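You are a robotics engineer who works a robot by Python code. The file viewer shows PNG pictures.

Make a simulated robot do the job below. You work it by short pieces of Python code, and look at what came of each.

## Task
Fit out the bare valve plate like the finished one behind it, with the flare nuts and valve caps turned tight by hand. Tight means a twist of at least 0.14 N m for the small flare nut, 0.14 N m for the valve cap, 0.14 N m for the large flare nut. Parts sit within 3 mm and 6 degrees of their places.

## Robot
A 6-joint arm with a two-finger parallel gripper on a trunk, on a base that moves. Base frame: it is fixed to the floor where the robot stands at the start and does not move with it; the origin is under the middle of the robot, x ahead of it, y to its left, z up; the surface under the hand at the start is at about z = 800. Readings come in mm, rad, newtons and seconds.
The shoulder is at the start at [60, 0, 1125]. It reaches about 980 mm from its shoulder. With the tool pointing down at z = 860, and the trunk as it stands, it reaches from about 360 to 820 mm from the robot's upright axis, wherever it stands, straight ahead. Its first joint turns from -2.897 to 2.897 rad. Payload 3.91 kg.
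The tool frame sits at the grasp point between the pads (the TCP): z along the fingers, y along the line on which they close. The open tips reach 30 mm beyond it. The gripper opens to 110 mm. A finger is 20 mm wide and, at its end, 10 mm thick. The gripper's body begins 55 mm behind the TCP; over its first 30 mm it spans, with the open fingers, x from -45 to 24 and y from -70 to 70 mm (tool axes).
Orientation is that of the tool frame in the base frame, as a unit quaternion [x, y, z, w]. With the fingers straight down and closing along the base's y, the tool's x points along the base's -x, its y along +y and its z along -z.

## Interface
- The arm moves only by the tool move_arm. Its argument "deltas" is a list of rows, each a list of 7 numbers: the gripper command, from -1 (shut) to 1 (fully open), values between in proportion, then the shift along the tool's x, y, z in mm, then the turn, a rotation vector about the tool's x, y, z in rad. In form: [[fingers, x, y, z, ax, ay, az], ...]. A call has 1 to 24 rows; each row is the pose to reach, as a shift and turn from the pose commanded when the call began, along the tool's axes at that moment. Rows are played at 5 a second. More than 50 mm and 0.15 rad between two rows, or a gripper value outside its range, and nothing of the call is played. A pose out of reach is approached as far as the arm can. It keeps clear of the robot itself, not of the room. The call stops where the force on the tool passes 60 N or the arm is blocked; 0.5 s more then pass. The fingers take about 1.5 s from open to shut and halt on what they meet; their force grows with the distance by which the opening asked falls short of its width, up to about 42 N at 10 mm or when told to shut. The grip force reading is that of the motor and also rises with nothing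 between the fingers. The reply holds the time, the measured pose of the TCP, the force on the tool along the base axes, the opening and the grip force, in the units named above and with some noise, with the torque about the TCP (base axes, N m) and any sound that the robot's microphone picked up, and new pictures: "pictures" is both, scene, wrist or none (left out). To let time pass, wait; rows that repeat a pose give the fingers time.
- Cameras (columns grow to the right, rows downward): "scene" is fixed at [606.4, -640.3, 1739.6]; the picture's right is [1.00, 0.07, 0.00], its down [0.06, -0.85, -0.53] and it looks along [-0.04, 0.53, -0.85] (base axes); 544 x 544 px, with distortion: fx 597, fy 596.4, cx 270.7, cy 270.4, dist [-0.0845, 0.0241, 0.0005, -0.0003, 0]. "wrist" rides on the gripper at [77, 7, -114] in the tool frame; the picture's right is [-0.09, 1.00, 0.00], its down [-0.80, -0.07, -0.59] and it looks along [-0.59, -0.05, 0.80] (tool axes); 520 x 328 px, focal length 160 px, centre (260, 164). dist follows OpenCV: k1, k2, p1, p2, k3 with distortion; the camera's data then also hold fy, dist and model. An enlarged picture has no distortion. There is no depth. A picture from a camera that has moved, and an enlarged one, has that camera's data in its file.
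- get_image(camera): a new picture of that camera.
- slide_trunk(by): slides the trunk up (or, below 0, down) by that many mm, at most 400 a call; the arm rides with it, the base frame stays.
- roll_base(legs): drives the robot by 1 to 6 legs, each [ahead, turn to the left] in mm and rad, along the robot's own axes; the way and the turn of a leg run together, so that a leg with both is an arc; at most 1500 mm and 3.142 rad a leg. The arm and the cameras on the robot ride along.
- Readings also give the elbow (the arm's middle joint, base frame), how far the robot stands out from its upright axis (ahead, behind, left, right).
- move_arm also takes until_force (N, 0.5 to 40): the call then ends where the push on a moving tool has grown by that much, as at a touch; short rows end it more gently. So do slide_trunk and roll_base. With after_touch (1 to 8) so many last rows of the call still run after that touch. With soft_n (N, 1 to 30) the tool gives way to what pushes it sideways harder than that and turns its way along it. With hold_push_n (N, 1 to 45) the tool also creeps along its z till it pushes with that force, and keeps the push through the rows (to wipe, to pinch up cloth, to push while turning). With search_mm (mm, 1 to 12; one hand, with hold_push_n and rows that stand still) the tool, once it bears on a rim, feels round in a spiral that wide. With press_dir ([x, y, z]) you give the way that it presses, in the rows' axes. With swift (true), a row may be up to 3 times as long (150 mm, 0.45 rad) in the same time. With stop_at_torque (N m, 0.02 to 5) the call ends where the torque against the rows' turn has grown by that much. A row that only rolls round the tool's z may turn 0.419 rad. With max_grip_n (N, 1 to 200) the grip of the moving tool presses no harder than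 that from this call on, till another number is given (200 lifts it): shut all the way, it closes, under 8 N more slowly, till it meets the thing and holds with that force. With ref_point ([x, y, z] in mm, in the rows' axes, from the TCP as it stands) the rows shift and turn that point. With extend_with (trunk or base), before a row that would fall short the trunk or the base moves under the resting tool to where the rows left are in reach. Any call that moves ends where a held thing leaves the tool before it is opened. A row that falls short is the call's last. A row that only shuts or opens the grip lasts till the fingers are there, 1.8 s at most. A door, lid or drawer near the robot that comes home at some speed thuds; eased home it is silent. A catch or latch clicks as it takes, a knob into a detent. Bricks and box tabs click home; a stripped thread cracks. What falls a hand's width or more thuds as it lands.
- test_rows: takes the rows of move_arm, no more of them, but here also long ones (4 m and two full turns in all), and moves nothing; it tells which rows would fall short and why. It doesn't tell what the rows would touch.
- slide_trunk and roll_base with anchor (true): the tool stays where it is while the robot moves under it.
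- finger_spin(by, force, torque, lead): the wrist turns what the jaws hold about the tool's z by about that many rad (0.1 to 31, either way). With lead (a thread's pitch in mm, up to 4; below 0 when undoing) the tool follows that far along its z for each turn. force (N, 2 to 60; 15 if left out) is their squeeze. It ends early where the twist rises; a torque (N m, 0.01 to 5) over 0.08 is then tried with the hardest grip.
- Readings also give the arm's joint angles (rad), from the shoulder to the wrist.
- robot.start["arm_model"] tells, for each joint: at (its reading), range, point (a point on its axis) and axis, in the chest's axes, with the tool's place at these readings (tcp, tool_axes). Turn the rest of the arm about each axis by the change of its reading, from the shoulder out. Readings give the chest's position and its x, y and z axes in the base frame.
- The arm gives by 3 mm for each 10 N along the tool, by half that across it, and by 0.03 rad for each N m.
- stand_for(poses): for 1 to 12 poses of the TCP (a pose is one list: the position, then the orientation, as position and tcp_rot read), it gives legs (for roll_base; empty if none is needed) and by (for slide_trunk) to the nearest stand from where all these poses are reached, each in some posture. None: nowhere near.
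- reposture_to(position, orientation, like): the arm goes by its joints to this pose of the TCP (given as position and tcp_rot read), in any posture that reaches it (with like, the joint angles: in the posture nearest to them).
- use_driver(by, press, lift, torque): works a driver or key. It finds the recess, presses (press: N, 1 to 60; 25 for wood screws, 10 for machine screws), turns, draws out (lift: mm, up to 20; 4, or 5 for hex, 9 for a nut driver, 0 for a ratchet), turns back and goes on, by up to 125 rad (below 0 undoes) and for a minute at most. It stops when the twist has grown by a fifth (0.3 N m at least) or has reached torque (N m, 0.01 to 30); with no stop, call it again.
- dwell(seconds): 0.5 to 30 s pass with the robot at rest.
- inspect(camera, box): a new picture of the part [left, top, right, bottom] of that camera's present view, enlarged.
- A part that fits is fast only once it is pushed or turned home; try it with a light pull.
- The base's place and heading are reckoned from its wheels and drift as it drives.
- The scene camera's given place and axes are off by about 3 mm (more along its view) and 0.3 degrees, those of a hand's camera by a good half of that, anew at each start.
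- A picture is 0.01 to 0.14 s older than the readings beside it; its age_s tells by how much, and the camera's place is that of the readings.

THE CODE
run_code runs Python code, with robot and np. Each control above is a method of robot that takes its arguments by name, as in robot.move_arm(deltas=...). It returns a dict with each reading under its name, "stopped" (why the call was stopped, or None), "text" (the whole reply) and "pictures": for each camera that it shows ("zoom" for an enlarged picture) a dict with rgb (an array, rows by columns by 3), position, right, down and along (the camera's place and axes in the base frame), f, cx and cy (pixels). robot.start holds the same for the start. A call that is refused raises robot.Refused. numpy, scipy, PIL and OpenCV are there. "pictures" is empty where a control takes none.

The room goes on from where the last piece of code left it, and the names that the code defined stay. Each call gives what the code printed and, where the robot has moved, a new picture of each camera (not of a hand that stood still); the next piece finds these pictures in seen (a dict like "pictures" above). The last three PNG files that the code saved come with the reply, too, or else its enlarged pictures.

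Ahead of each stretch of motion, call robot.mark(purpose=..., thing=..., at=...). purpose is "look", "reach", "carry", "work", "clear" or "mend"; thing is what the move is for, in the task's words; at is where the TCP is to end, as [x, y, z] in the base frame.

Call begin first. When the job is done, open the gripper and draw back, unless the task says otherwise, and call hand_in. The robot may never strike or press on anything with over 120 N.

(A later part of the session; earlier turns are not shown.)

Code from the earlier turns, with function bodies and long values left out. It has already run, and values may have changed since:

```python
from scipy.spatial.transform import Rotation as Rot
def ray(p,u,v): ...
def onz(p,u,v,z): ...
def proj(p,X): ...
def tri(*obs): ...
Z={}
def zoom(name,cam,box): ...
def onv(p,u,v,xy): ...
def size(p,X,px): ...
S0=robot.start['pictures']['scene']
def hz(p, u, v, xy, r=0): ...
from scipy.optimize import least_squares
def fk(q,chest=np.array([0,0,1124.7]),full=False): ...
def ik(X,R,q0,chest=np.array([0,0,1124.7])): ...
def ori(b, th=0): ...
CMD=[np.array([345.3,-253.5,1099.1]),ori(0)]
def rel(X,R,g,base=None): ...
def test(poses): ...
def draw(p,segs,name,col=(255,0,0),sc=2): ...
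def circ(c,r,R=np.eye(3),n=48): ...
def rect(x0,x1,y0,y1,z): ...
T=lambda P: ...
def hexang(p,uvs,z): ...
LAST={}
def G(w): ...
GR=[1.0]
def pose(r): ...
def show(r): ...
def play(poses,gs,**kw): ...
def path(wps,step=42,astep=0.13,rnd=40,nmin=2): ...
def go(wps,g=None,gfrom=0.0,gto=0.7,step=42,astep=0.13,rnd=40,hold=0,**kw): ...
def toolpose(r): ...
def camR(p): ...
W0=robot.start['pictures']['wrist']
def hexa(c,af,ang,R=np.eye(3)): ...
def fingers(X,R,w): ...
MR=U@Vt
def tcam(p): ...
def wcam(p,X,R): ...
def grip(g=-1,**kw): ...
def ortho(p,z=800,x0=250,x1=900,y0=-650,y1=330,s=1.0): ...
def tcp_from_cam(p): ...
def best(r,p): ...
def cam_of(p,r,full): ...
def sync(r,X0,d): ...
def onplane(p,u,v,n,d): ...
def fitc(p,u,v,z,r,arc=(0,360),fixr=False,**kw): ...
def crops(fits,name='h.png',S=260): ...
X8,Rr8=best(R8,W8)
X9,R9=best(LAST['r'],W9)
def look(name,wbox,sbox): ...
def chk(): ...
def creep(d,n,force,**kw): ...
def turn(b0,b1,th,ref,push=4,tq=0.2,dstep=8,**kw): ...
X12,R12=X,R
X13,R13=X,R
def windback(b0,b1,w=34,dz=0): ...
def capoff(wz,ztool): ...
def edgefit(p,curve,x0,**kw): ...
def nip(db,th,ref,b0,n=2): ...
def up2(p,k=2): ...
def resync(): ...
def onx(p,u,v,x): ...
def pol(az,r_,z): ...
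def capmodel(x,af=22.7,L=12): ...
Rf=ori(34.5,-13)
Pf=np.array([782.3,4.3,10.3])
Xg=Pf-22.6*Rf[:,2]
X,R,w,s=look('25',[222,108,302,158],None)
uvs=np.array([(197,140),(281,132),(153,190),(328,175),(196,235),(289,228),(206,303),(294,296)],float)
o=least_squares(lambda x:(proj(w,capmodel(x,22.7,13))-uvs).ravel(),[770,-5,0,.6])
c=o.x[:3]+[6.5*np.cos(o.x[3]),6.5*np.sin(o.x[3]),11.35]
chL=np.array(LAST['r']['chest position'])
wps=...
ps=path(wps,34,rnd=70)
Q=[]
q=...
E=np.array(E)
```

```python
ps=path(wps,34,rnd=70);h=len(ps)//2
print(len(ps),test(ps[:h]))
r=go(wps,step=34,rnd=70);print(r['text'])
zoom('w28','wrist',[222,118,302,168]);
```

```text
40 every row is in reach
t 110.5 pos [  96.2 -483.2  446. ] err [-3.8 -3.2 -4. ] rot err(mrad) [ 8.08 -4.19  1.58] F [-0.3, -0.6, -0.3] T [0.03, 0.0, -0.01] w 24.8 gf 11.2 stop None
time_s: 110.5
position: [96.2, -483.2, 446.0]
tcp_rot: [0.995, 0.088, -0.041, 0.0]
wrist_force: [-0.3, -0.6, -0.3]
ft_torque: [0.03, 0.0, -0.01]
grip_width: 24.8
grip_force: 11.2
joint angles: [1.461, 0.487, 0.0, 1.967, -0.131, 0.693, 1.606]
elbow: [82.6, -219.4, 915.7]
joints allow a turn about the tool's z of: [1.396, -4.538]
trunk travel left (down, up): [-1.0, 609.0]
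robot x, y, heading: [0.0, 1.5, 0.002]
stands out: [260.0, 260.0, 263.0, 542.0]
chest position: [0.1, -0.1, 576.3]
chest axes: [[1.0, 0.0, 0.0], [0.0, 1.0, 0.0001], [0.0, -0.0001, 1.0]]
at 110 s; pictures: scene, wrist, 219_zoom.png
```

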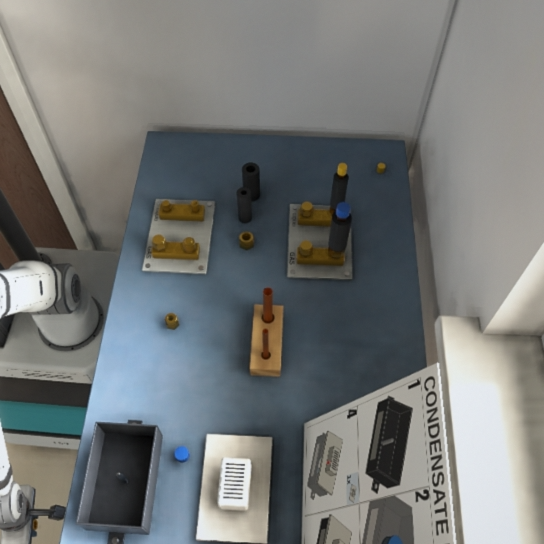

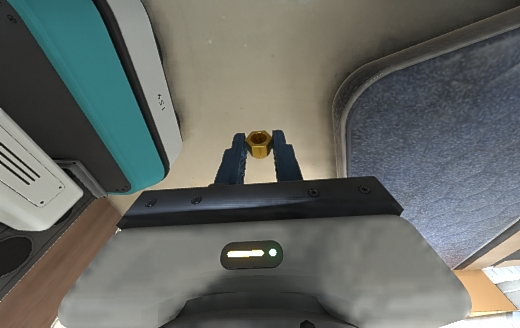

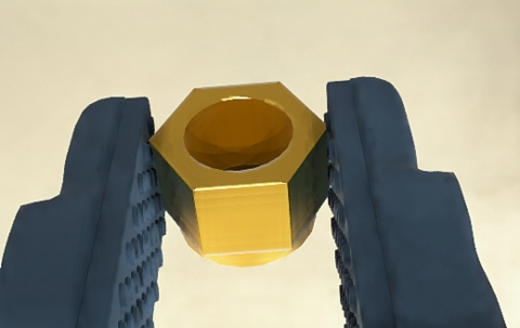

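```python
t28=tcam(Z['w28']);uvs=np.array([(196,88),(279,82),(149,142),(327,127),(194,187),(288,181),(204,255),(292,249)],float)
def capm2(x,af=22.7,L=13):
    Rr=Rot.from_rotvec(x[3:6]).as_matrix();a=Rr@[-1,0,0.];l=Rr@[0,1,0.];u=Rr@[0,0,-1.];s=af/np.sqrt(3);c=x[:3]
    return np.array([c-l*s/2-u*af/2,c+l*s/2-u*af/2,c-l*s,c+l*s,c-l*s/2+u*af/2,c+l*s/2+u*af/2,c-l*s/2+u*af/2+a*L,c+l*s/2+u*af/2+a*L])
o=least_squares(lambda x:(proj(t28,capm2(x))-uvs).ravel(),[7,0.1,22,0.01,.2,0.01]);print(o.x[:3],np.degrees(o.x[3:]),o.fun);CP=o.x
for zs in(1025,925):
  ch=np.array([0,0,zs]);print(zs)
  for b in(-25,0,25):
    for th in(-80,-95):
      R_=ori(b,th);X_=np.array([325,-300,812.])-R_@[0,0,23]
      for qi in([1.4,.9,0,2.2,1.5,1.4,-2.8],[1.4,.9,0,2.2,1.5,1.4,2.8],[1.4,.9,0,2.2,-1.5,-1.4,0]):
        q,e=ik(X_,R_,qi,ch)
        if e<1: print(b,th,q,round(e,1))
print('chest corner',onz(S0,5,250,960),onz(seen['scene'],100,375,415),onz(seen['scene'],0,365,415))
```

```text
[ 6.94 -0.   22.44] [ 0.62 11.51  0.51] [-1.55  1.67  0.71  0.8   0.44 -1.78  1.53 -0.9  -0.51  1.71 -0.23  0.45 -0.4  -0.69 -0.   -1.27]
1025
0 -80 [1.44 0.97 0.   2.4  1.74 1.43 2.91] 0.0
0 -80 [ 1.44  0.97  0.    2.4  -1.4  -1.43 -0.23] 0.0
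0 -95 [1.44 1.15 0.   2.31 1.66 1.69 2.83] 0.0
0 -95 [ 1.45  1.15  0.    2.31 -1.48 -1.69 -0.31] 0.0
25 -80 [ 1.42  0.97  0.    2.14 -1.86 -1.4   0.03] 0.0
25 -95 [ 1.42  1.13  0.    2.06 -1.86 -1.65 -0.04] 0.0
925
0 -80 [ 1.44  0.64  0.    2.51 -1.43 -1.4  -0.02] 0.0
0 -95 [1.44 0.84 0.   2.46 1.68 1.68 2.98] 0.0
0 -95 [ 1.45  0.84  0.    2.46 -1.46 -1.68 -0.16] 0.0
25 -80 [ 1.42  0.7   0.    2.23  1.26  1.46 -2.94] 0.0
25 -80 [ 1.42  0.7   0.    2.23 -1.88 -1.46  0.2 ] 0.0
25 -95 [ 1.42  0.86  0.    2.19 -1.85 -1.68  0.09] 0.0
chest corner [ 146.31 -143.89  960.  ] [ 165.05 -133.8   415.  ] [ -85.57 -127.57  415.  ]
at 110 s; pictures: none, as the robot has not moved
```

```python
r=robot.slide_trunk(by=400);r=robot.slide_trunk(by=49);LAST['r']=r;print(r['stopped'],r['position'],r['chest position'])
resync();ch=np.array(r['chest position'])
def boxpts(x0,x1,y0,y1,z0,z1,n=5):
    return np.array([[x,y,z] for x in np.linspace(x0,x1,n) for y in np.linspace(y0,y1,n+2) for z in np.linspace(z0,z1,n)])
def handpts(w):
    P=[boxpts(-10,10,w/2,w/2+10,0,30),boxpts(-10,10,-w/2-10,-w/2,0,30),boxpts(-12,12,w/2,w/2+17,-55,0),boxpts(-12,12,-w/2-17,-w/2,-55,0),
       boxpts(-24,24,-57,57,-105,-55,7),boxpts(-46,-24,-16,16,-108,-58),boxpts(24,103,-12,26,-145,-108)]
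    P+=[circ((0,0,z),44,n=16) for z in(-105,-130,-160,-205)]
    return np.vstack(P)
def clear_box(X,R,w,lo,hi):
    P=handpts(w)@R.T+X;d=np.maximum(np.maximum(np.array(lo)-P,P-np.array(hi)),0);return np.linalg.norm(d,axis=1).min()
Re=ori(0,-88);Xe=np.array([330,-318,812.5])-Re@[0,0,22.4]
qa=np.array(r['joint angles']);qe,e=ik(Xe,Re,[1.44,1.1,0,2.3,1.68,1.6,2.85],ch);qb,e2=ik(Xe+[0,0,45],Re,qe,ch);print(qe,qb,e,e2)
wps=[]
for t_ in np.linspace(0,1,9)[1:]:
    X_,R_=fk(qa+(qb-qa)*t_,ch);wps.append((X_,R_))
    print(X_.round(0),round(clear_box(X_,R_,25,[283,-800,750],[850,300,800.5]),1),round(clear_box(X_,R_,25,[315,-570,800],[425,-355,865]),1))
wps[-1]=(Xe+[0,0,45],Re);wps.append((Xe+[0,0,5],Re))
ps=path(wps,30,0.11);print(len(ps),test(ps[:24]))
```

```text
None [94.8, -483.4, 895.2] [-0.0, -0.6, 1024.6]
[1.44 1.05 0.   2.31 1.71 1.57 2.92] [1.44 0.92 0.   2.38 1.71 1.56 2.98] 2.611093987379185e-11 3.8121088655779556e-11
[ 123. -426.  861.] 149.2 138.3
[ 156. -373.  842.] 104.5 114.9
[ 193. -330.  836.] 62.8 97.8
[ 229. -301.  839.] 35.1 75.1
[ 262. -287.  847.] 17.0 57.3
[ 288. -287.  855.] 27.7 41.8
[ 304. -299.  860.] 39.8 25.4
[ 308. -318.  858.] 45.8 10.4
33 every row is in reach
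at 117 s; pictures: scene, wrist
```

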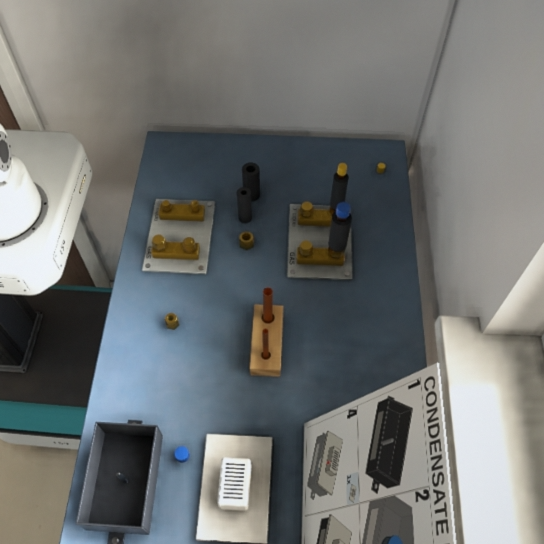

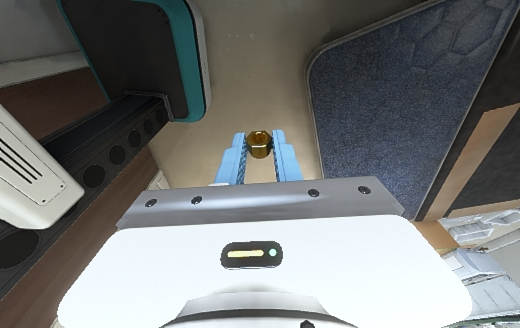

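```python
Re=ori(-6,-88);Ce=np.array([332,-316,812.5]);Xe=Ce-Re@[0,0,22.4]
qe,e=ik(Xe,Re,qe,ch);qb,e2=ik(Xe+[0,0,32],Re,qe,ch);print(qe,qb,round(e,2),round(e2,2))
wps=[]
for t_ in np.linspace(0,1,9)[1:]:
    X_,R_=fk(qa+(qb-qa)*t_,ch);X_=X_+[0,0,32*np.sin(np.pi*t_)];wps.append((X_,R_))
    print(X_.round(0),round(clear_box(X_,R_,25,[283,-800,750],[850,300,800.5]),1),round(clear_box(X_,R_,25,[315,-570,800],[425,-368,865]),1))
wps[-1]=(Xe+[0,0,32],Re);wps.append((Xe+[0,0,7],Re))
ps=path(wps,30,0.115);t=test(ps[::2]+[(Xe,Re)]);print(len(ps),t)
assert t.startswith('every') and qb[6]<2.96
r=go(wps,step=30,astep=0.115);print(r['text'])
X,R,w,s=look('29',[200,90,320,170],[60,330,170,440])
```

```text
[1.41 1.07 0.   2.38 1.83 1.61 2.85] [1.41 0.97 0.   2.43 1.83 1.6  2.9 ] 0.0 0.0
[ 126. -421.  870.] 148.8 143.0
[ 163. -363.  860.] 104.8 123.6
[ 202. -318.  862.] 71.2 103.0
[ 241. -289.  869.] 46.6 87.8
[ 274. -276.  874.] 41.6 72.7
[ 299. -279.  874.] 47.8 52.7
[ 311. -294.  864.] 44.4 42.9
[ 310. -314.  845.] 32.2 26.2
32 would fall short: row 15, 16, 17 (row 15: joint 6 at its end (1 is at the shoulder); short by 7.0 mm and 2.618 rad; another posture of the arm reaches the last pose; with extend_with the robot looks for a place from which the rows are in reach)
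Traceback (most recent call last):
  File "code67", line 10, in <module>
    assert t.startswith('every') and qb[6]<2.96
           ^^^^^^^^^^^^^^^^^^^^^^^^^^^^^^^^^^^^
AssertionError
at 117 s; pictures: scene, wrist
```

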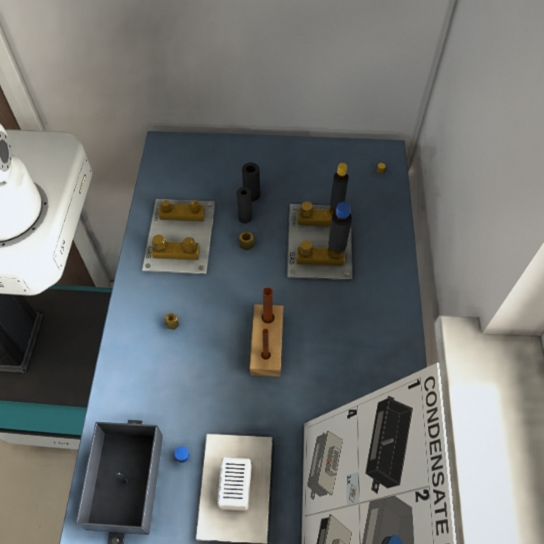

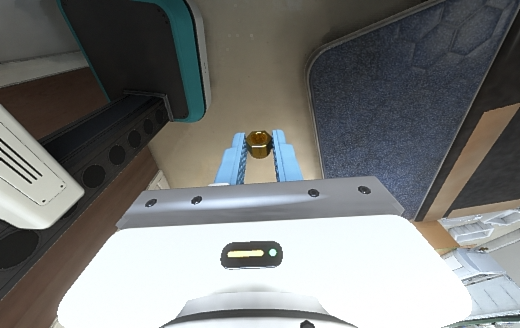

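```python
def rows_of(poses,gs):
    rows=[];prev=np.zeros(3)
    for (X_,R_),g in zip(poses,gs):
        row=rel(X_,R_,g);v=np.array(row[4:]);a=np.linalg.norm(v)
        if a>1e-6:
            v=min([v/a*(a+2*np.pi*k) for k in(-1,0,1)],key=lambda u:np.linalg.norm(u-prev))
        prev=v;rows.append(row[:4]+[float(x) for x in v])
    return rows
def test(poses): return robot.test_rows(deltas=rows_of([(np.array(a,float),b) for a,b in poses],[GR[0]]*len(poses)))['text']
t=test(ps[::2]+[(Xe,Re)]);print(len(ps),t)
assert t.startswith('every')
r=go(wps,step=30,astep=0.115);print(r['text'])
X,R,w,s=look('29',[200,90,320,170],[60,330,170,440])
```

```text
32 every row is in reach
t 124.3 pos [ 311.1 -315.3  816.8] err [ 1.36 -1.64 -3.48] rot err(mrad) [-3.11  2.08  1.47] F [-0.4, 0.3, -0.4] T [-0.03, -0.04, 0.01] w 24.8 gf 11.2 stop None
time_s: 124.3
position: [311.1, -315.3, 816.8]
tcp_rot: [0.036, 0.719, -0.037, 0.693]
wrist_force: [-0.4, 0.3, -0.4]
ft_torque: [-0.03, -0.04, 0.01]
grip_width: 24.8
grip_force: 11.2
joint angles: [1.414, 1.051, 0.0, 2.377, 1.833, 1.609, 2.862]
elbow: [118.0, -361.1, 1194.0]
joints allow a turn about the tool's z of: [0.0, -5.76]
trunk travel left (down, up): [-450.0, 160.0]
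robot x, y, heading: [0.0, 1.5, 0.002]
stands out: [343.0, 260.0, 263.0, 431.0]
chest position: [-0.1, -0.7, 1024.6]
chest axes: [[1.0, 0.0001, 0.0001], [-0.0001, 1.0, 0.0], [-0.0001, 0.0, 1.0]]
best [ 310.44 -315.69  817.73] read [ 311.1 -315.3  816.8] cam [ 309.79 -316.07  818.66] cmd [ 309.74 -313.66  820.28]
at 124 s; pictures: scene, wrist, 232_zoom.png, 233_zoom.png
```

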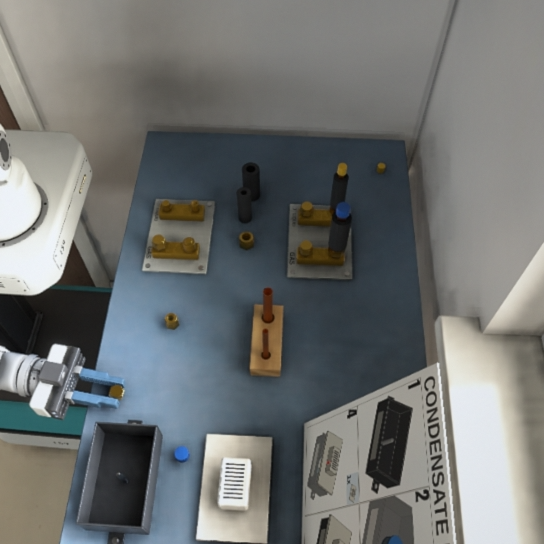

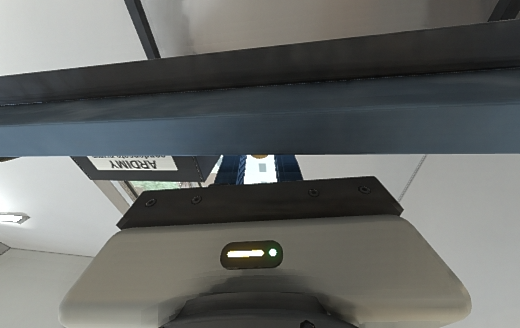

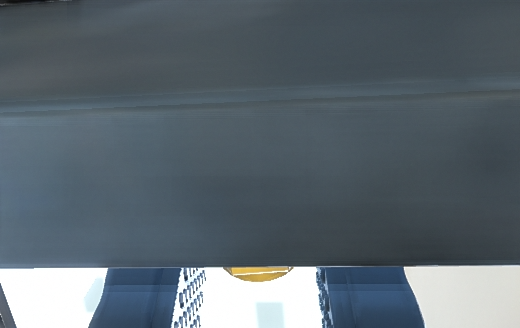

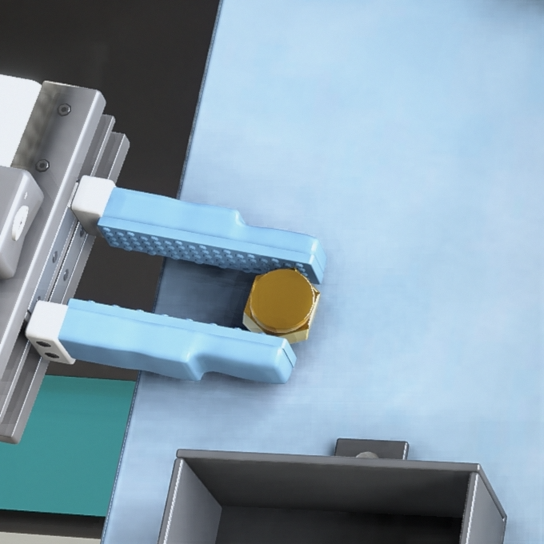

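```python
CMD[0]=X.copy()
r=creep([0,0,-1.0],9,2.0)
r=play([(CMD[0]+[0,0,0.3],CMD[1])]*2,[G(27),G(38)]);show(r)
zoom('s30','scene',[80,355,160,435]);
```

```text
t 126.7 pos [ 309.9 -314.6  811.8] err [-0.54  1.09  0.  ] rot err(mrad) [-3.11  2.08  1.47] F [-0.9, 0.4, 1.4] T [0.01, -0.01, 0.0] w 24.8 gf 11.4 stop stopped in row 9: the force on the tool changed by as much as was asked; the commanded pose now lies on the row's line, as far along as the tool got
went [ 0.    0.   -5.93]
t 127.2 pos [ 310.  -314.   811.3] err [-0.44  1.69 -0.8 ] rot err(mrad) [-1.87 -0.82  0.03] F [0.3, -0.3, -0.3] T [-0.01, 0.03, 0.02] w 37.9 gf 0.0 stop None
at 127 s; pictures: scene, wrist, 237_zoom.png
```

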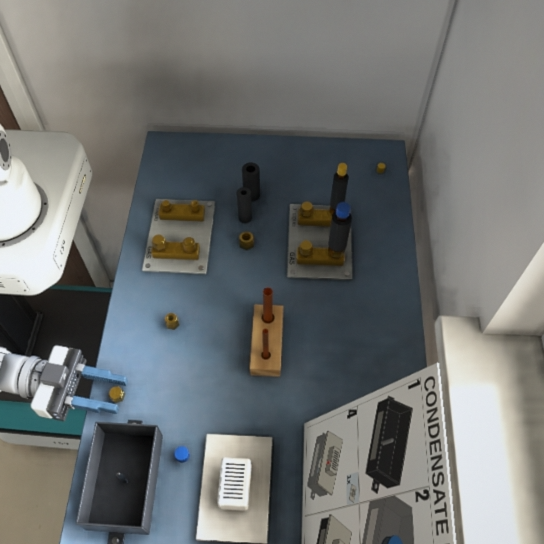

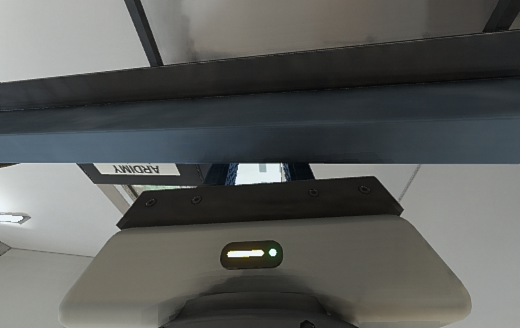

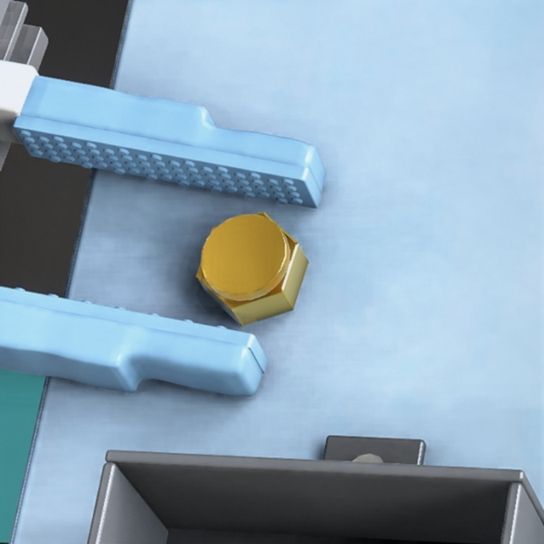

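```python
p=Z['s30'];f=fitc(p,244,254,816,10.7,win=(5,3,2));print(f['c'],f['r'])
hexang(p,[(241,325),(293,309),(308,263)],800.5);hexang(p,[(196,275),(232,308),(283,292),(298,243),(264,212)],813)
C3=f['c'].copy();R3=ori(-38)
qa=np.array(LAST['r']['joint angles']);Xa=CMD[0]+[-6,0,36];qa,e=ik(Xa,CMD[1],qa,ch)
Xh=np.array([C3[0],C3[1],885]);qb,e2=ik(Xh+[0,0,12],R3,[.86,.5,0,2.2,0,.5,-.2],ch);print(qa,qb,e,e2)
wps=[(Xa,CMD[1])]
for t_ in np.linspace(0,1,9)[1:]:
    X_,R_=fk(qa+(qb-qa)*t_,ch);X_=X_+[0,0,22*np.sin(np.pi*t_)];wps.append((X_,R_))
    print(X_.round(0),round(clear_box(X_,R_,40,[283,-800,750],[850,300,818]),1),round(clear_box(X_,R_,40,[315,-570,800],[425,-368,865]),1))
wps[-1]=(Xh,R3)
ps=path(wps,40,0.135);t=test(ps[::2]+[(Xh,R3)]);print(len(ps),t)
```

```text
[ 331.28 -316.09  816.  ] 11.096308246890473
[[329.1099698632808, -328.0978881921528], [341.05916614741153, -323.19148201321616], [342.40357067534813, -311.2364514830399]] [12.92 12.03] [22.32 23.58]
[[319.20334029824477, -320.5080249487874], [329.7287102425396, -328.1739794292012], [341.2966226008715, -323.32888324849273], [342.4512106719593, -310.71657377285266], [332.4867226803992, -303.37777466521266]] [13.02 12.54 12.67 12.38] [23.93 22.73 24.77 23.63]
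[1.43 0.96 0.   2.43 1.81 1.59 2.9 ] [ 0.86  0.36  0.    2.18 -0.    0.6  -0.2 ] 2.0872846973563733e-13 2.1320887107035028e-13
[ 326. -272.  865.] 19.3 40.1
[ 330. -233.  874.] 18.8 42.1
[ 322. -207.  875.] 17.0 19.8
[ 308. -200.  871.] 9.8 64.5
[ 295. -212.  866.] 7.3 64.1
[ 292. -240.  865.] 13.0 68.7
[ 304. -278.  875.] 23.6 61.7
[ 331. -316.  897.] 49.0 22.2
42 every row is in reach
at 127 s; pictures: scene, wrist
```

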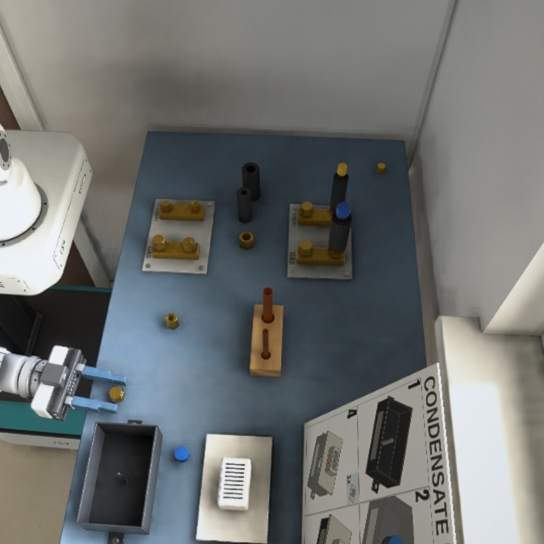

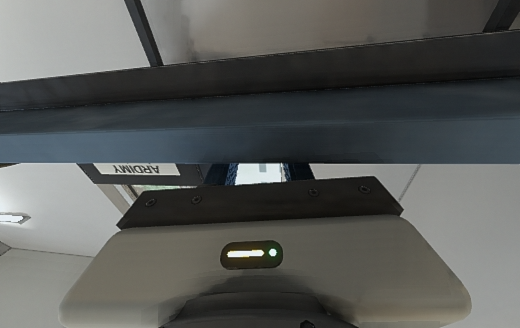

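```python
R3=ori(-36.5);qb,e2=ik(Xh+[0,0,12],R3,qb,ch)
wps=[(Xa,CMD[1])];q=qa
for t_ in np.linspace(0,1,9)[1:]:
    X_,R_=fk(qa+(qb-qa)*t_,ch);L_=Xa+(Xh+[0,0,12]-Xa)*t_;X_=.55*X_+.45*L_+[0,0,42*np.sin(np.pi*t_)];wps.append((X_,R_));q,e=ik(X_,R_,q,ch)
    print(X_.round(0),round(clear_box(X_,R_,40,[283,-800,750],[850,300,824]),1),round(clear_box(X_,R_,40,[315,-570,800],[425,-368,865]),1),q,round(e,1))
wps[-1]=(Xh,R3)
ps=path(wps,40,0.135);t=test(ps[::2]+[(Xh,R3)]);print(len(ps),t)
cl=min(min(clear_box(X_,R_,40,[283,-800,750],[850,300,824]),clear_box(X_,R_,40,[315,-570,800],[425,-368,865])) for X_,R_ in ps[3:]);print(cl)
if t.startswith('every') and cl>12:
    r=go(wps,g=G(42),step=40,astep=0.135,rnd=20)
    X,R,w,s=look('31',[222,95,302,145],None)
```

```text
[ 318. -291.  872.] 19.8 39.4 [1.4  0.84 0.   2.36 1.54 1.47 2.59] 0.0
[ 322. -270.  889.] 28.3 50.6 [1.34 0.73 0.   2.29 1.28 1.38 2.27] 0.0
[ 319. -256.  899.] 34.9 41.8 [1.27 0.65 0.   2.23 1.03 1.32 1.91] 0.0
[ 312. -252.  901.] 34.6 44.8 [1.19 0.58 0.   2.17 0.8  1.25 1.51] 0.0
[ 307. -259.  899.] 34.9 45.2 [1.1  0.51 0.   2.13 0.59 1.15 1.08] 0.0
[ 307. -274.  895.] 37.1 62.5 [1.02 0.46 0.   2.12 0.39 1.01 0.64] 0.0
[ 315. -295.  893.] 35.9 63.5 [0.94 0.41 0.   2.14 0.2  0.82 0.2 ] 0.0
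[ 331. -316.  897.] 43.0 21.9 [ 0.86  0.36  0.    2.18 -0.    0.6  -0.22] 0.0
42 every row is in reach
15.980376944922796
t 136.5 pos [ 331.  -315.3  885.2] err [-0.28  0.79  0.2 ] rot err(mrad) [-3.15 -3.17  2.4 ] F [-0.1, -0.5, -0.6] T [-0.01, -0.01, 0.0] w 41.1 gf 0.1 stop None
best [ 331.33 -315.42  885.89] read [ 331.  -315.3  885.2] cam [ 331.66 -315.55  886.58] cmd [ 331.28 -316.09  885.  ]
at 136 s; pictures: scene, wrist, 245_zoom.png
```

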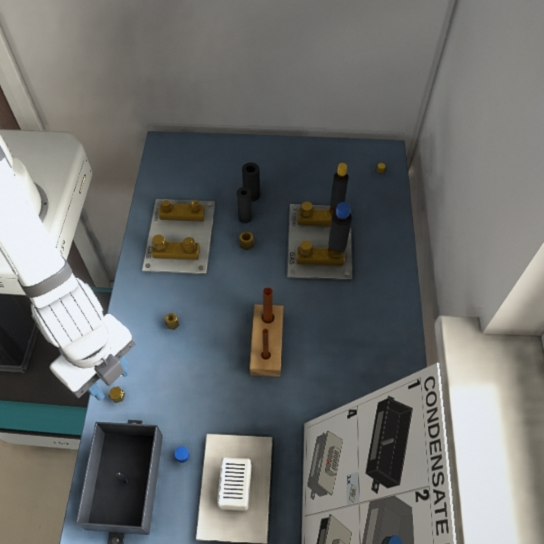

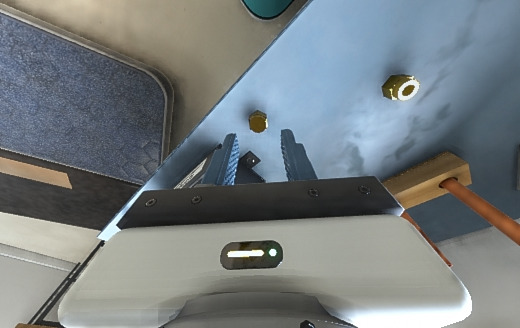

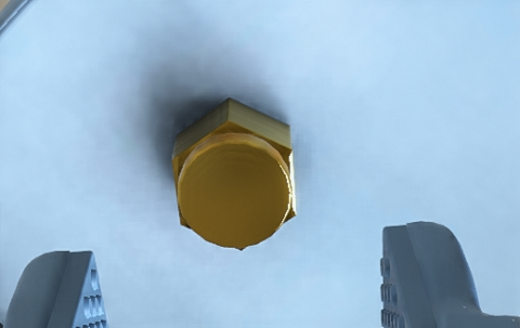

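```python
bb_=onz(Z['s_blue'],161,157,800.5);top=onv(Z['s_blue'],128,93,bb_[:2]);print('tray corner',bb_,top)
hexang(w,[(175,135),(228,97),(290,126)],800.5)
f=fitc(w,235,194,816,10.7,arc=(-130,55),fixr=True,win=(5,3,2));print(f['c'])
P=np.array([onz(w,u,v,800.5) for u,v in[(175,135),(228,97),(290,126)]]);cc=P[0]+P[2]-P[1];print(cc)
assert top[2]<875
tgt=(f['c']+cc)/2;CMD[0]=X.copy()
r=go([(np.array([tgt[0],tgt[1],832.3]),R3)],g=G(33),step=20)
X,R,w,s=look('32',[222,118,302,168],None)
```

```text
tray corner [ 416.18 -376.42  800.5 ] [ 416.31 -376.32  856.24]
[[317.8302525272026, -321.56270103865654], [319.1647929922725, -308.88130739965646], [331.2540466015337, -303.59217890738597]] [12.75 13.2 ] [23.99 23.63]
[ 329.79 -316.64  816.  ]
[ 329.92 -316.27  800.5 ]
t 138.2 pos [ 331.6 -314.7  832.5] err [1.75 1.76 0.2 ] rot err(mrad) [-1.9   0.63  2.4 ] F [0.4, 0.5, 1.0] T [0.02, -0.04, 0.0] w 37.9 gf 0.1 stop None
best [ 330.94 -315.04  833.13] read [ 331.6 -314.7  832.5] cam [ 330.28 -315.38  833.75] cmd [ 329.85 -316.46  832.3 ]
at 138 s; pictures: scene, wrist, 249_zoom.png
```

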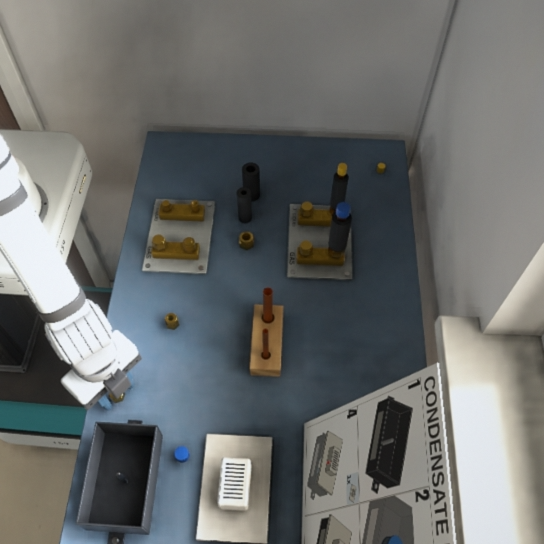

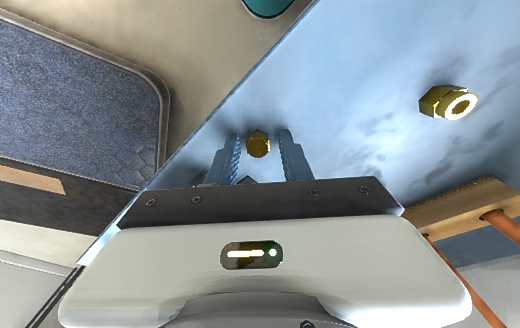

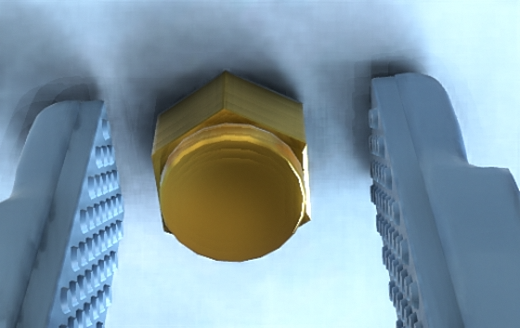

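```python
t=tcam(Z['w32']);print(onz(t,225,69,32.4),onz(t,232,200,17))
r=play([(CMD[0]+CMD[1]@[0.8,-1.4,0.5],CMD[1])],[-1],max_grip_n=14);show(r)
zoom('w33','wrist',[222,118,302,168]);X33,_=best(r,robot.get_image(camera='wrist')['pictures']['wrist']);print(X33)
LM=dict(GS=([358.2,-31.9,843.2],7.1),GT=([414.6,-30.8,845.4],10.9),LS=([356.3,59.8,843.2],7.1),LT=([412.7,61,841.5],7.7),
        S1=([336.7,-62.2,805.3],5.25),S2=([436.7,-60.2,805.3],5.25),S4=([433.7,89.8,805.3],5.25))
views={'sb':(Z['s_bare'],None,['GS','GT','LS','LT','S1','S2','S4']),
 'w8g':(Z['w8g'],(X8,Rr8),['GS','GT','S1']),'w8l':(Z['w8l'],(X8,Rr8),['LS']),
 'w12':(Z['w12all'],(X12,R12),['GT','LS','LT','S2','S4']),'w13':(Z['w13all'],(X13,R13),['GT','LT','S1','S2']),
 'w0':(Z['w_bare'],best(robot.start,W0),['GS','GT','LS','LT','S1','S2'])}
OBS=[];FF=[]
for vn,(p,ps_,names) in views.items():
    pc=p if ps_ is None else wcam(p,*ps_)
    for n in names:
        c,rr=LM[n];uv=proj(pc,c)[0];f=fitc(pc,*uv,c[2],rr,fixr=True,win=(7,4,2));OBS.append((vn,n,f['uv']));FF.append(f);print(vn,n,f['c']-c,round(f['e'],2))
crops(FF,S=200)
```

```text
[12.69 -1.59 32.4 ] [-0.98 -1.7  17.  ]
t 138.9 pos [ 329.4 -316.3  832.1] err [1.02 0.81 0.3 ] rot err(mrad) [-1.9   0.63  2.4 ] F [0.2, 0.5, 0.6] T [0.03, 0.02, 0.0] w 27.1 gf 0.3 stop None
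[ 329.07 -317.11  832.8 ]
sb GS [0.72 0.05 0.  ] 0.22
sb GT [0.16 0.09 0.  ] 0.19
sb LS [ 0.88 -1.76  0.  ] 0.22
sb LT [-0.41  1.24  0.  ] 0.23
sb S1 [0.56 0.41 0.  ] 0.34
sb S2 [0.4  0.38 0.  ] 0.58
sb S4 [-0.3   0.62  0.  ] 0.39
w8g GS [-0.74 -0.05  0.  ] 0.46
w8g GT [-0.24 -0.06  0.  ] 0.38
w8g S1 [-0.78 -0.61  0.  ] 0.38
w8l LS [-0.9  -0.27  0.  ] 0.89
w12 GT [0.88 0.23 0.  ] 0.34
w12 LS [1.99 1.56 0.  ] 0.22
w12 LT [1.   2.94 0.  ] 0.71
w12 S2 [ 1.59 -0.8   0.  ] 0.47
w12 S4 [ 0.47 -0.71  0.  ] 0.39
w13 GT [ 0.82 -0.91  0.  ] 0.27
w13 LT [1.84 3.3  0.  ] 0.39
w13 S1 [ 0.81 -1.91  0.  ] 0.21
w13 S2 [ 1.01 -1.17  0.  ] 0.67
w0 GS [-1.29  0.79  0.  ] 0.28
w0 GT [-1.24  0.98  0.  ] 0.25
w0 LS [-1.22 -0.38  0.  ] 0.24
w0 LT [0.29 2.99 0.  ] 0.38
w0 S1 [-1.43  0.42  0.  ] 0.27
w0 S2 [-0.84  0.47  0.  ] 0.17
at 139 s; pictures: scene, wrist, h.png
```

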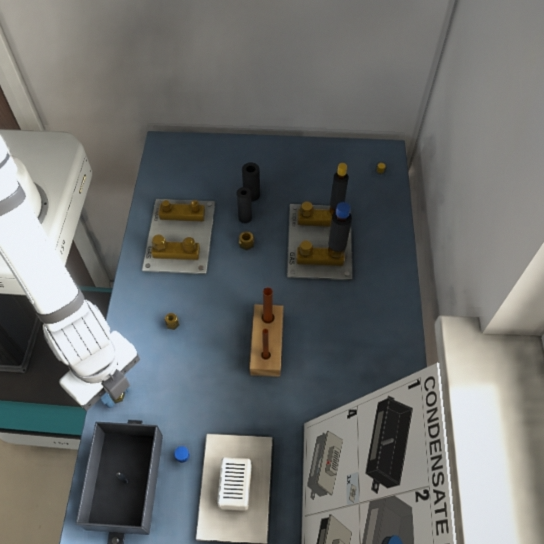

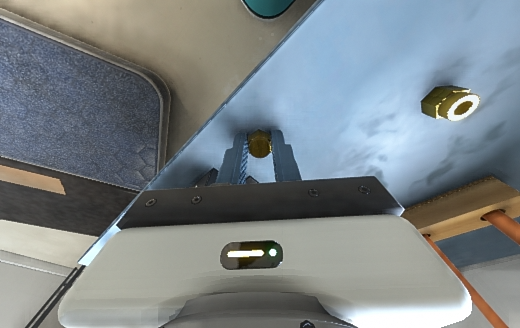

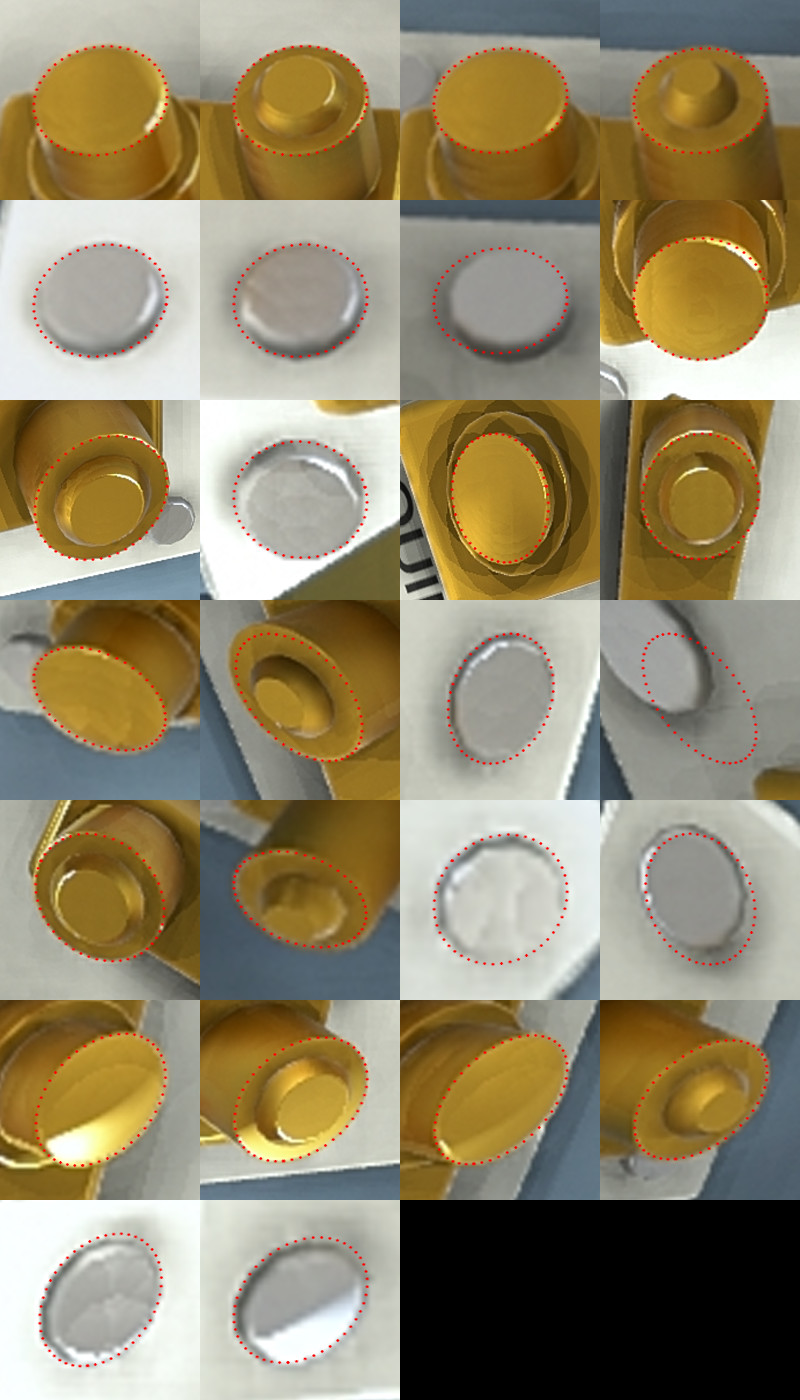

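```python
POSES={'8':(X8,Rr8),'12':(X12,R12),'13':(X13,R13),'0':best(robot.start,W0),'9':(X9,R9)}
vp={'w8g':'8','w8l':'8','w12':'12','w13':'13','w0':'0'}
OB=[]
for (vn,n,uv),f in zip(OBS,FF):
    p=views[vn][0];sg=0.8 if n[0]!='S' else 1.5
    if (vn,n)==('w12','S4'): uv=np.array([57.,19])
    if (vn,n)==('w12','LT'): uv=fitc(f['p'],uv[0]-1.5,uv[1]-1.5,841.5,8.1,fixr=True)['uv']
    OB.append((p,vp.get(vn,'S'),n,uv,sg))
# plate corners (top face), nut top, sleeves
LM.update(C1=([327,-72,803.5],0),C2=([447,-70,803.5],0),C4=([444,100,803.5],0),LN=([516,3,823],0),SN=([401,-178,823],0))
OB+=[(Z['s_bare'],'S','C1',(44,486),1.5),(Z['s_bare'],'S','C2',(431,501),1.5),(Z['s_bare'],'S','C4',(484,70),1.5),
     (Z['w_bare'],'0','C1',(75,46),1.5),(Z['w_bare'],'0','C2',(33,308),1.5),(Z['w12all'],'12','C2',(482,52),1.5),(Z['w13all'],'13','C2',(199,16),1.5),(Z['w13all'],'13','C1',(397,179),1.5),(Z['w13all'],'13','C4',(95,275),1.5),
     (Z['w8g'],'8','C2',(507,217),1.5),(Z['s_slv'],'S','LN',(250,465),1),(Z['w_slv'],'0','LN',(97,166),1),(Z['s_snut'],'S','SN',(266,252),1),(Z['w_pipe'],'0','SN',(272,53),1)]
f=fitc(wcam(Z['w8n'],X8,Rr8),286,180,823,12.6,win=(10,6,3,2));OB.append((Z['w8n'],'8','LN',f['uv'],1.0));ff=[f]
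pc=wcam(Z['w12n'],X12,R12);uv=proj(pc,[401,-178,823])[0];f=fitc(pc,*uv,823,10,win=(14,8,4,2));ff.append(f);OB.append((Z['w12n'],'12','SN',f['uv'],1.5))
crops(ff)
names=list(LM);pn=['8','12','13','0'];MT0=np.array([77,7.4,-114.]);MR0=MR.copy()
def unpack(x):
    L={n:x[3*i:3*i+3] for i,n in enumerate(names)};k=3*len(names)
    m=x[k:k+6];sc=x[k+6:k+12];P={n:x[k+12+6*i:k+18+6*i] for i,n in enumerate(pn)};return L,m,sc,P
def mkcam(p,key,m,sc,P):
    q=dict(p)
    if key=='S':
        Rc=Rot.from_rotvec(sc[3:]*1e-3).as_matrix()@camR(S0);q['position']=S0['position']+sc[:3]
    else:
        X_,R_=POSES[key];R_=Rot.from_rotvec(P[key][3:]*1e-3).as_matrix()@R_;X_=X_+P[key][:3]
        Rc=R_@Rot.from_rotvec(m[3:]*1e-3).as_matrix()@MR0;q['position']=X_+R_@(MT0+m[:3])
    q['right'],q['down'],q['along']=Rc.T;return q
def res(x):
    L,m,sc,P=unpack(x);r_=[]
    for p,key,n,uv,sg in OB: r_+=list((proj(mkcam(p,key,m,sc,P),L[n])[0]-uv)/sg)
    r_+=list(m[:3]/2)+list(m[3:]/3)+list(sc[:3]/3.5)+list(sc[3:]/5)
    for n in pn: r_+=list(P[n][:3]/0.55)+list(P[n][3:]/1.5)
    # fingertips seen in the hand camera: symmetric about y=0, tips at z=30, x=+-10
    q=dict(Z['w2_c']);q['position']=MT0+m[:3];q['right'],q['down'],q['along']=(Rot.from_rotvec(m[3:]*1e-3).as_matrix()@MR0).T
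    a,b,c=onz(q,155,145.5,30),onz(q,353,128.5,30),onz(q,169,219,30)
    r_+=[(a[1]+b[1])/0.4,((a[0]+b[0])/2+c[0])/0.8]
    return np.array(r_)
x0=np.r_[np.concatenate([LM[n][0] for n in names]),np.zeros(12+6*len(pn))+0.01]
o=least_squares(res,x0,loss='soft_l1',f_scale=1.5);L,m,sc,P=unpack(o.x)
sd=np.sqrt(np.diag(np.linalg.inv(o.jac.T@o.jac)));k=3*len(names)
for n in names: print(n,L[n])
print('mount',m,sd[k:k+6],'\nscene',sc,sd[k+6:k+12]);[print(n,P[n]) for n in pn]
print([(ob[1],ob[2],round(float(np.hypot(*o.fun[2*i:2*i+2])*ob[4]),1)) for i,ob in enumerate(OB)],o.fun[-2:])
```

```text
GS [358.01 -32.22 843.33]
GT [413.94 -31.13 845.66]
LS [356.14  57.87 843.19]
LT [412.41  59.38 844.99]
S1 [336.67 -62.67 805.85]
S2 [436.26 -60.57 805.88]
S4 [434.77  83.39 814.62]
C1 [327.18 -72.4  803.29]
C2 [446.77 -69.8  803.52]
C4 [443.11 102.46 799.89]
LN [515.76   3.6  822.46]
SN [ 400.25 -177.    822.91]
mount [-1.84 -0.1   2.63 -0.37  0.43 -1.25] [0.6  0.38 0.95 1.65 2.08 2.42] 
scene [-2.15 -1.56  1.39  0.24 -1.04 -0.96] [2.93 2.63 2.93 2.54 2.79 2.66]
8 [ 0.5   0.37 -0.21  0.05 -0.01 -1.78]
12 [-0.43 -1.06 -0.23  0.07  0.17 10.5 ]
13 [-0.1   0.26  0.3  -0.07 -0.07  0.28]
0 [ 0.1   0.1   0.1   0.29  0.05 -0.89]
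[('S', 'GS', 0.2), ('S', 'GT', 0.1), ('S', 'LS', 0.5), ('S', 'LT', 0.6), ('S', 'S1', 0.9), ('S', 'S2', 0.3), ('S', 'S4', 1.5), ('8', 'GS', 0.0), ('8', 'GT', 0.4), ('8', 'S1', 0.4), ('8', 'LS', 0.8), ('12', 'GT', 0.5), ('12', 'LS', 1.4), ('12', 'LT', 0.4), ('12', 'S2', 0.9), ('12', 'S4', 0.9), ('13', 'GT', 0.3), ('13', 'LT', 0.5), ('13', 'S1', 1.3), ('13', 'S2', 1.4), ('0', 'GS', 0.2), ('0', 'GT', 0.1), ('0', 'LS', 0.3), ('0', 'LT', 0.1), ('0', 'S1', 0.5), ('0', 'S2', 0.4), ('S', 'C1', 0.3), ('S', 'C2', 1.4), ('S', 'C4', 0.2), ('0', 'C1', 0.5), ('0', 'C2', 1.0), ('12', 'C2', 1.0), ('13', 'C2', 0.4), ('13', 'C1', 0.3), ('13', 'C4', 0.5), ('8', 'C2', 0.3), ('S', 'LN', 0.8), ('0', 'LN', 1.5), ('S', 'SN', 0.7), ('0', 'SN', 0.5), ('8', 'LN', 0.1), ('12', 'SN', 0.7)] [ 0.69 -0.39]
at 139 s; pictures: h.png
```

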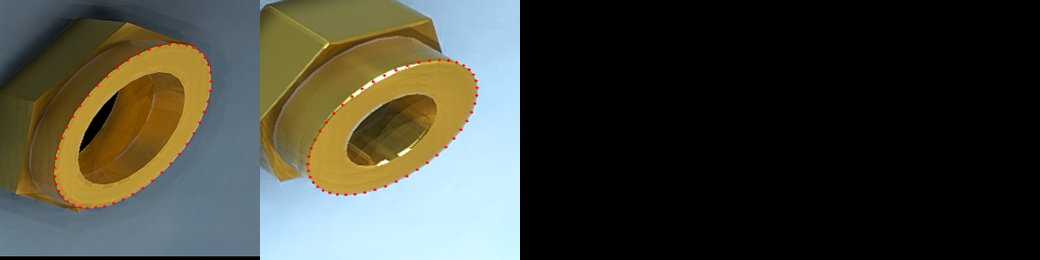

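```python
MTg=MT0.copy();MRg=MR0.copy()
def tcp_from_cam(p):
    R=camR(p)@MRg.T;U,_,Vt=np.linalg.svd(R);R=U@Vt;return p['position']-R@MTg,R
print(Rot.from_matrix(tcp_from_cam(Z['w12all'])[1]@R12.T).as_rotvec()*1000,tcp_from_cam(Z['w12all'])[0],X12)
POSES['12']=(X12,tcp_from_cam(Z['w12all'])[1])
OB=[ob for ob in OB if ob[2]!='S4']
res0=res
def res(x):
    L,m,sc,P=unpack(x);r_=list(res0(x))
    def tc(p):
        q=dict(p);q['position']=MT0+m[:3];q['right'],q['down'],q['along']=(Rot.from_rotvec(m[3:]*1e-3).as_matrix()@MR0).T;return q
    r_+=[((onz(tc(Z['w_pipe']),362,117,30)[1]-onz(tc(Z['w2_c']),353,128.5,30)[1])-33.75)/0.3]+list((L['S4']-LM['S4'][0])*.01)
    return np.array(r_)
o=least_squares(res,x0,loss='soft_l1',f_scale=1.5);L,m,sc,P=unpack(o.x)
for n in names: print(n,L[n])
print('mount',m,'\nscene',sc);[print(n,P[n]) for n in pn];print(o.fun[-6:-3])
MT=MT0+m[:3];MR=Rot.from_rotvec(m[3:]*1e-3).as_matrix()@MR0;SC=sc.copy();LMK={n:L[n].copy() for n in names}
def scam(p): return mkcam(p,'S',m,SC,None)
t=tcam(Z['w33']);f=capoff(Z['w33'],832.5-816);print('held cap top in tool',f['c']);crops([f])
print(onz(t,153,97,30),onz(t,316,82,30))
```

```text
[0. 0. 0.] [360.98 -29.29 871.29] [361.29 -30.44 870.55]
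GS [357.91 -32.29 842.92]
GT [413.83 -31.19 845.24]
LS [356.03  57.78 842.76]
LT [412.31  59.45 844.38]
S1 [336.56 -62.72 805.42]
S2 [436.15 -60.62 805.47]
S4 [433.7  89.8 805.3]
C1 [327.08 -72.44 802.85]
C2 [446.65 -69.84 803.07]
C4 [442.97 102.15 799.64]
LN [515.61   3.54 822.02]
SN [ 400.12 -176.99  822.5 ]
mount [-2.03 -0.07  3.07 -0.05  0.93 -1.37] 
scene [-1.83 -0.9   0.93 -0.29 -0.65 -0.72]
8 [ 0.45  0.44 -0.22  0.05  0.03 -1.81]
12 [-0.31 -1.05 -0.18  0.2   0.02  9.67]
13 [-0.12  0.15  0.26 -0.12 -0.02  0.2 ]
0 [ 0.07  0.14  0.12  0.42  0.07 -0.8 ]
[ 0.77 -0.09  0.76]
held cap top in tool [-1.7   0.84 16.5 ]
[  9.75 -12.22  30.  ] [10.02 11.79 30.  ]
at 139 s; pictures: h.png
```

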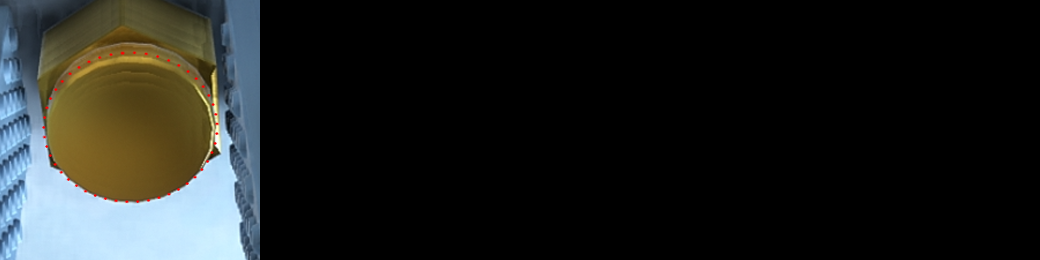

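```python
zoom('w34','wrist',[222,118,302,168]);t=tcam(Z['w34'])
f=capoff(Z['w34'],832.5-816);print('held cap top in tool',f['c'])
draw(t,[hexa([f['c'][0],f['c'][1],32],22.2,0),hexa([f['c'][0],f['c'][1],19.5],22.2,0),circ(f['c'],10.7)],'h.png');
```

```text
held cap top in tool [-1.14  0.4  16.5 ]
at 139 s; pictures: h.png
```

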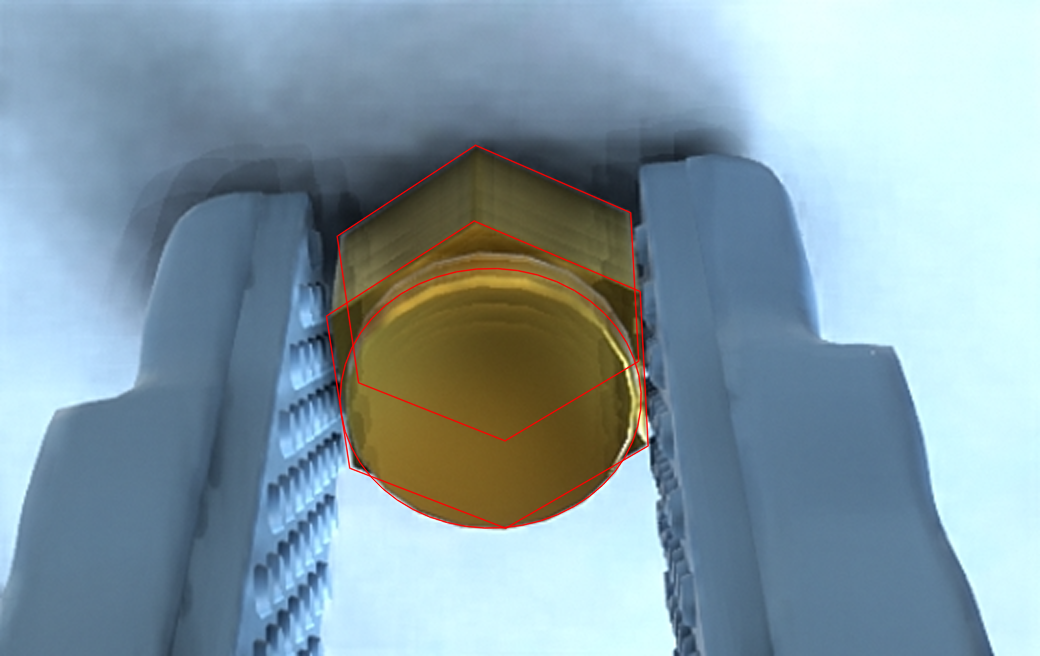

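```python
CAPB=np.array([-1.1,0.2,32.0]);LS=LMK['LS'];LMK['LT']=np.array([412.1,59.1,845.0])
r=grip(-1);resync()
robot.mark(purpose='carry',thing='valve cap',at=[356,58,870])
Rs=ori(150);Xs=LS+[0,0,6]-Rs@CAPB
r=go([(CMD[0]+[0,3,62],ori(-25)),((362,-130,925),ori(70)),((358,30,920),ori(140)),(Xs+[0,0,22],Rs),(Xs,Rs)],step=32,astep=0.145,rnd=30)
X,R,w,s=look('35',[170,50,350,164],[135,180,215,260])
```

```text
t 139.6 pos [ 328.3 -316.7  833.3] err [-0.08  0.41  1.5 ] rot err(mrad) [-1.9   0.63  2.4 ] F [-1.1, 0.3, 0.5] T [0.01, 0.02, -0.02] w 21.7 gf 11.9 stop None
t 145.6 pos [359.8  56.7 878.3] err [ 2.72 -0.7  -2.46] rot err(mrad) [ 4.38  0.9  -6.62] F [-0.3, 0.1, -0.1] T [-0.01, 0.0, -0.01] w 21.7 gf 11.7 stop None
best [360.45  57.72 878.74] read [359.8  56.7 878.3] cam [361.11  58.74 879.19] cmd [357.08  57.4  880.76]
at 146 s; pictures: scene, wrist, 261_zoom.png, 262_zoom.png
```

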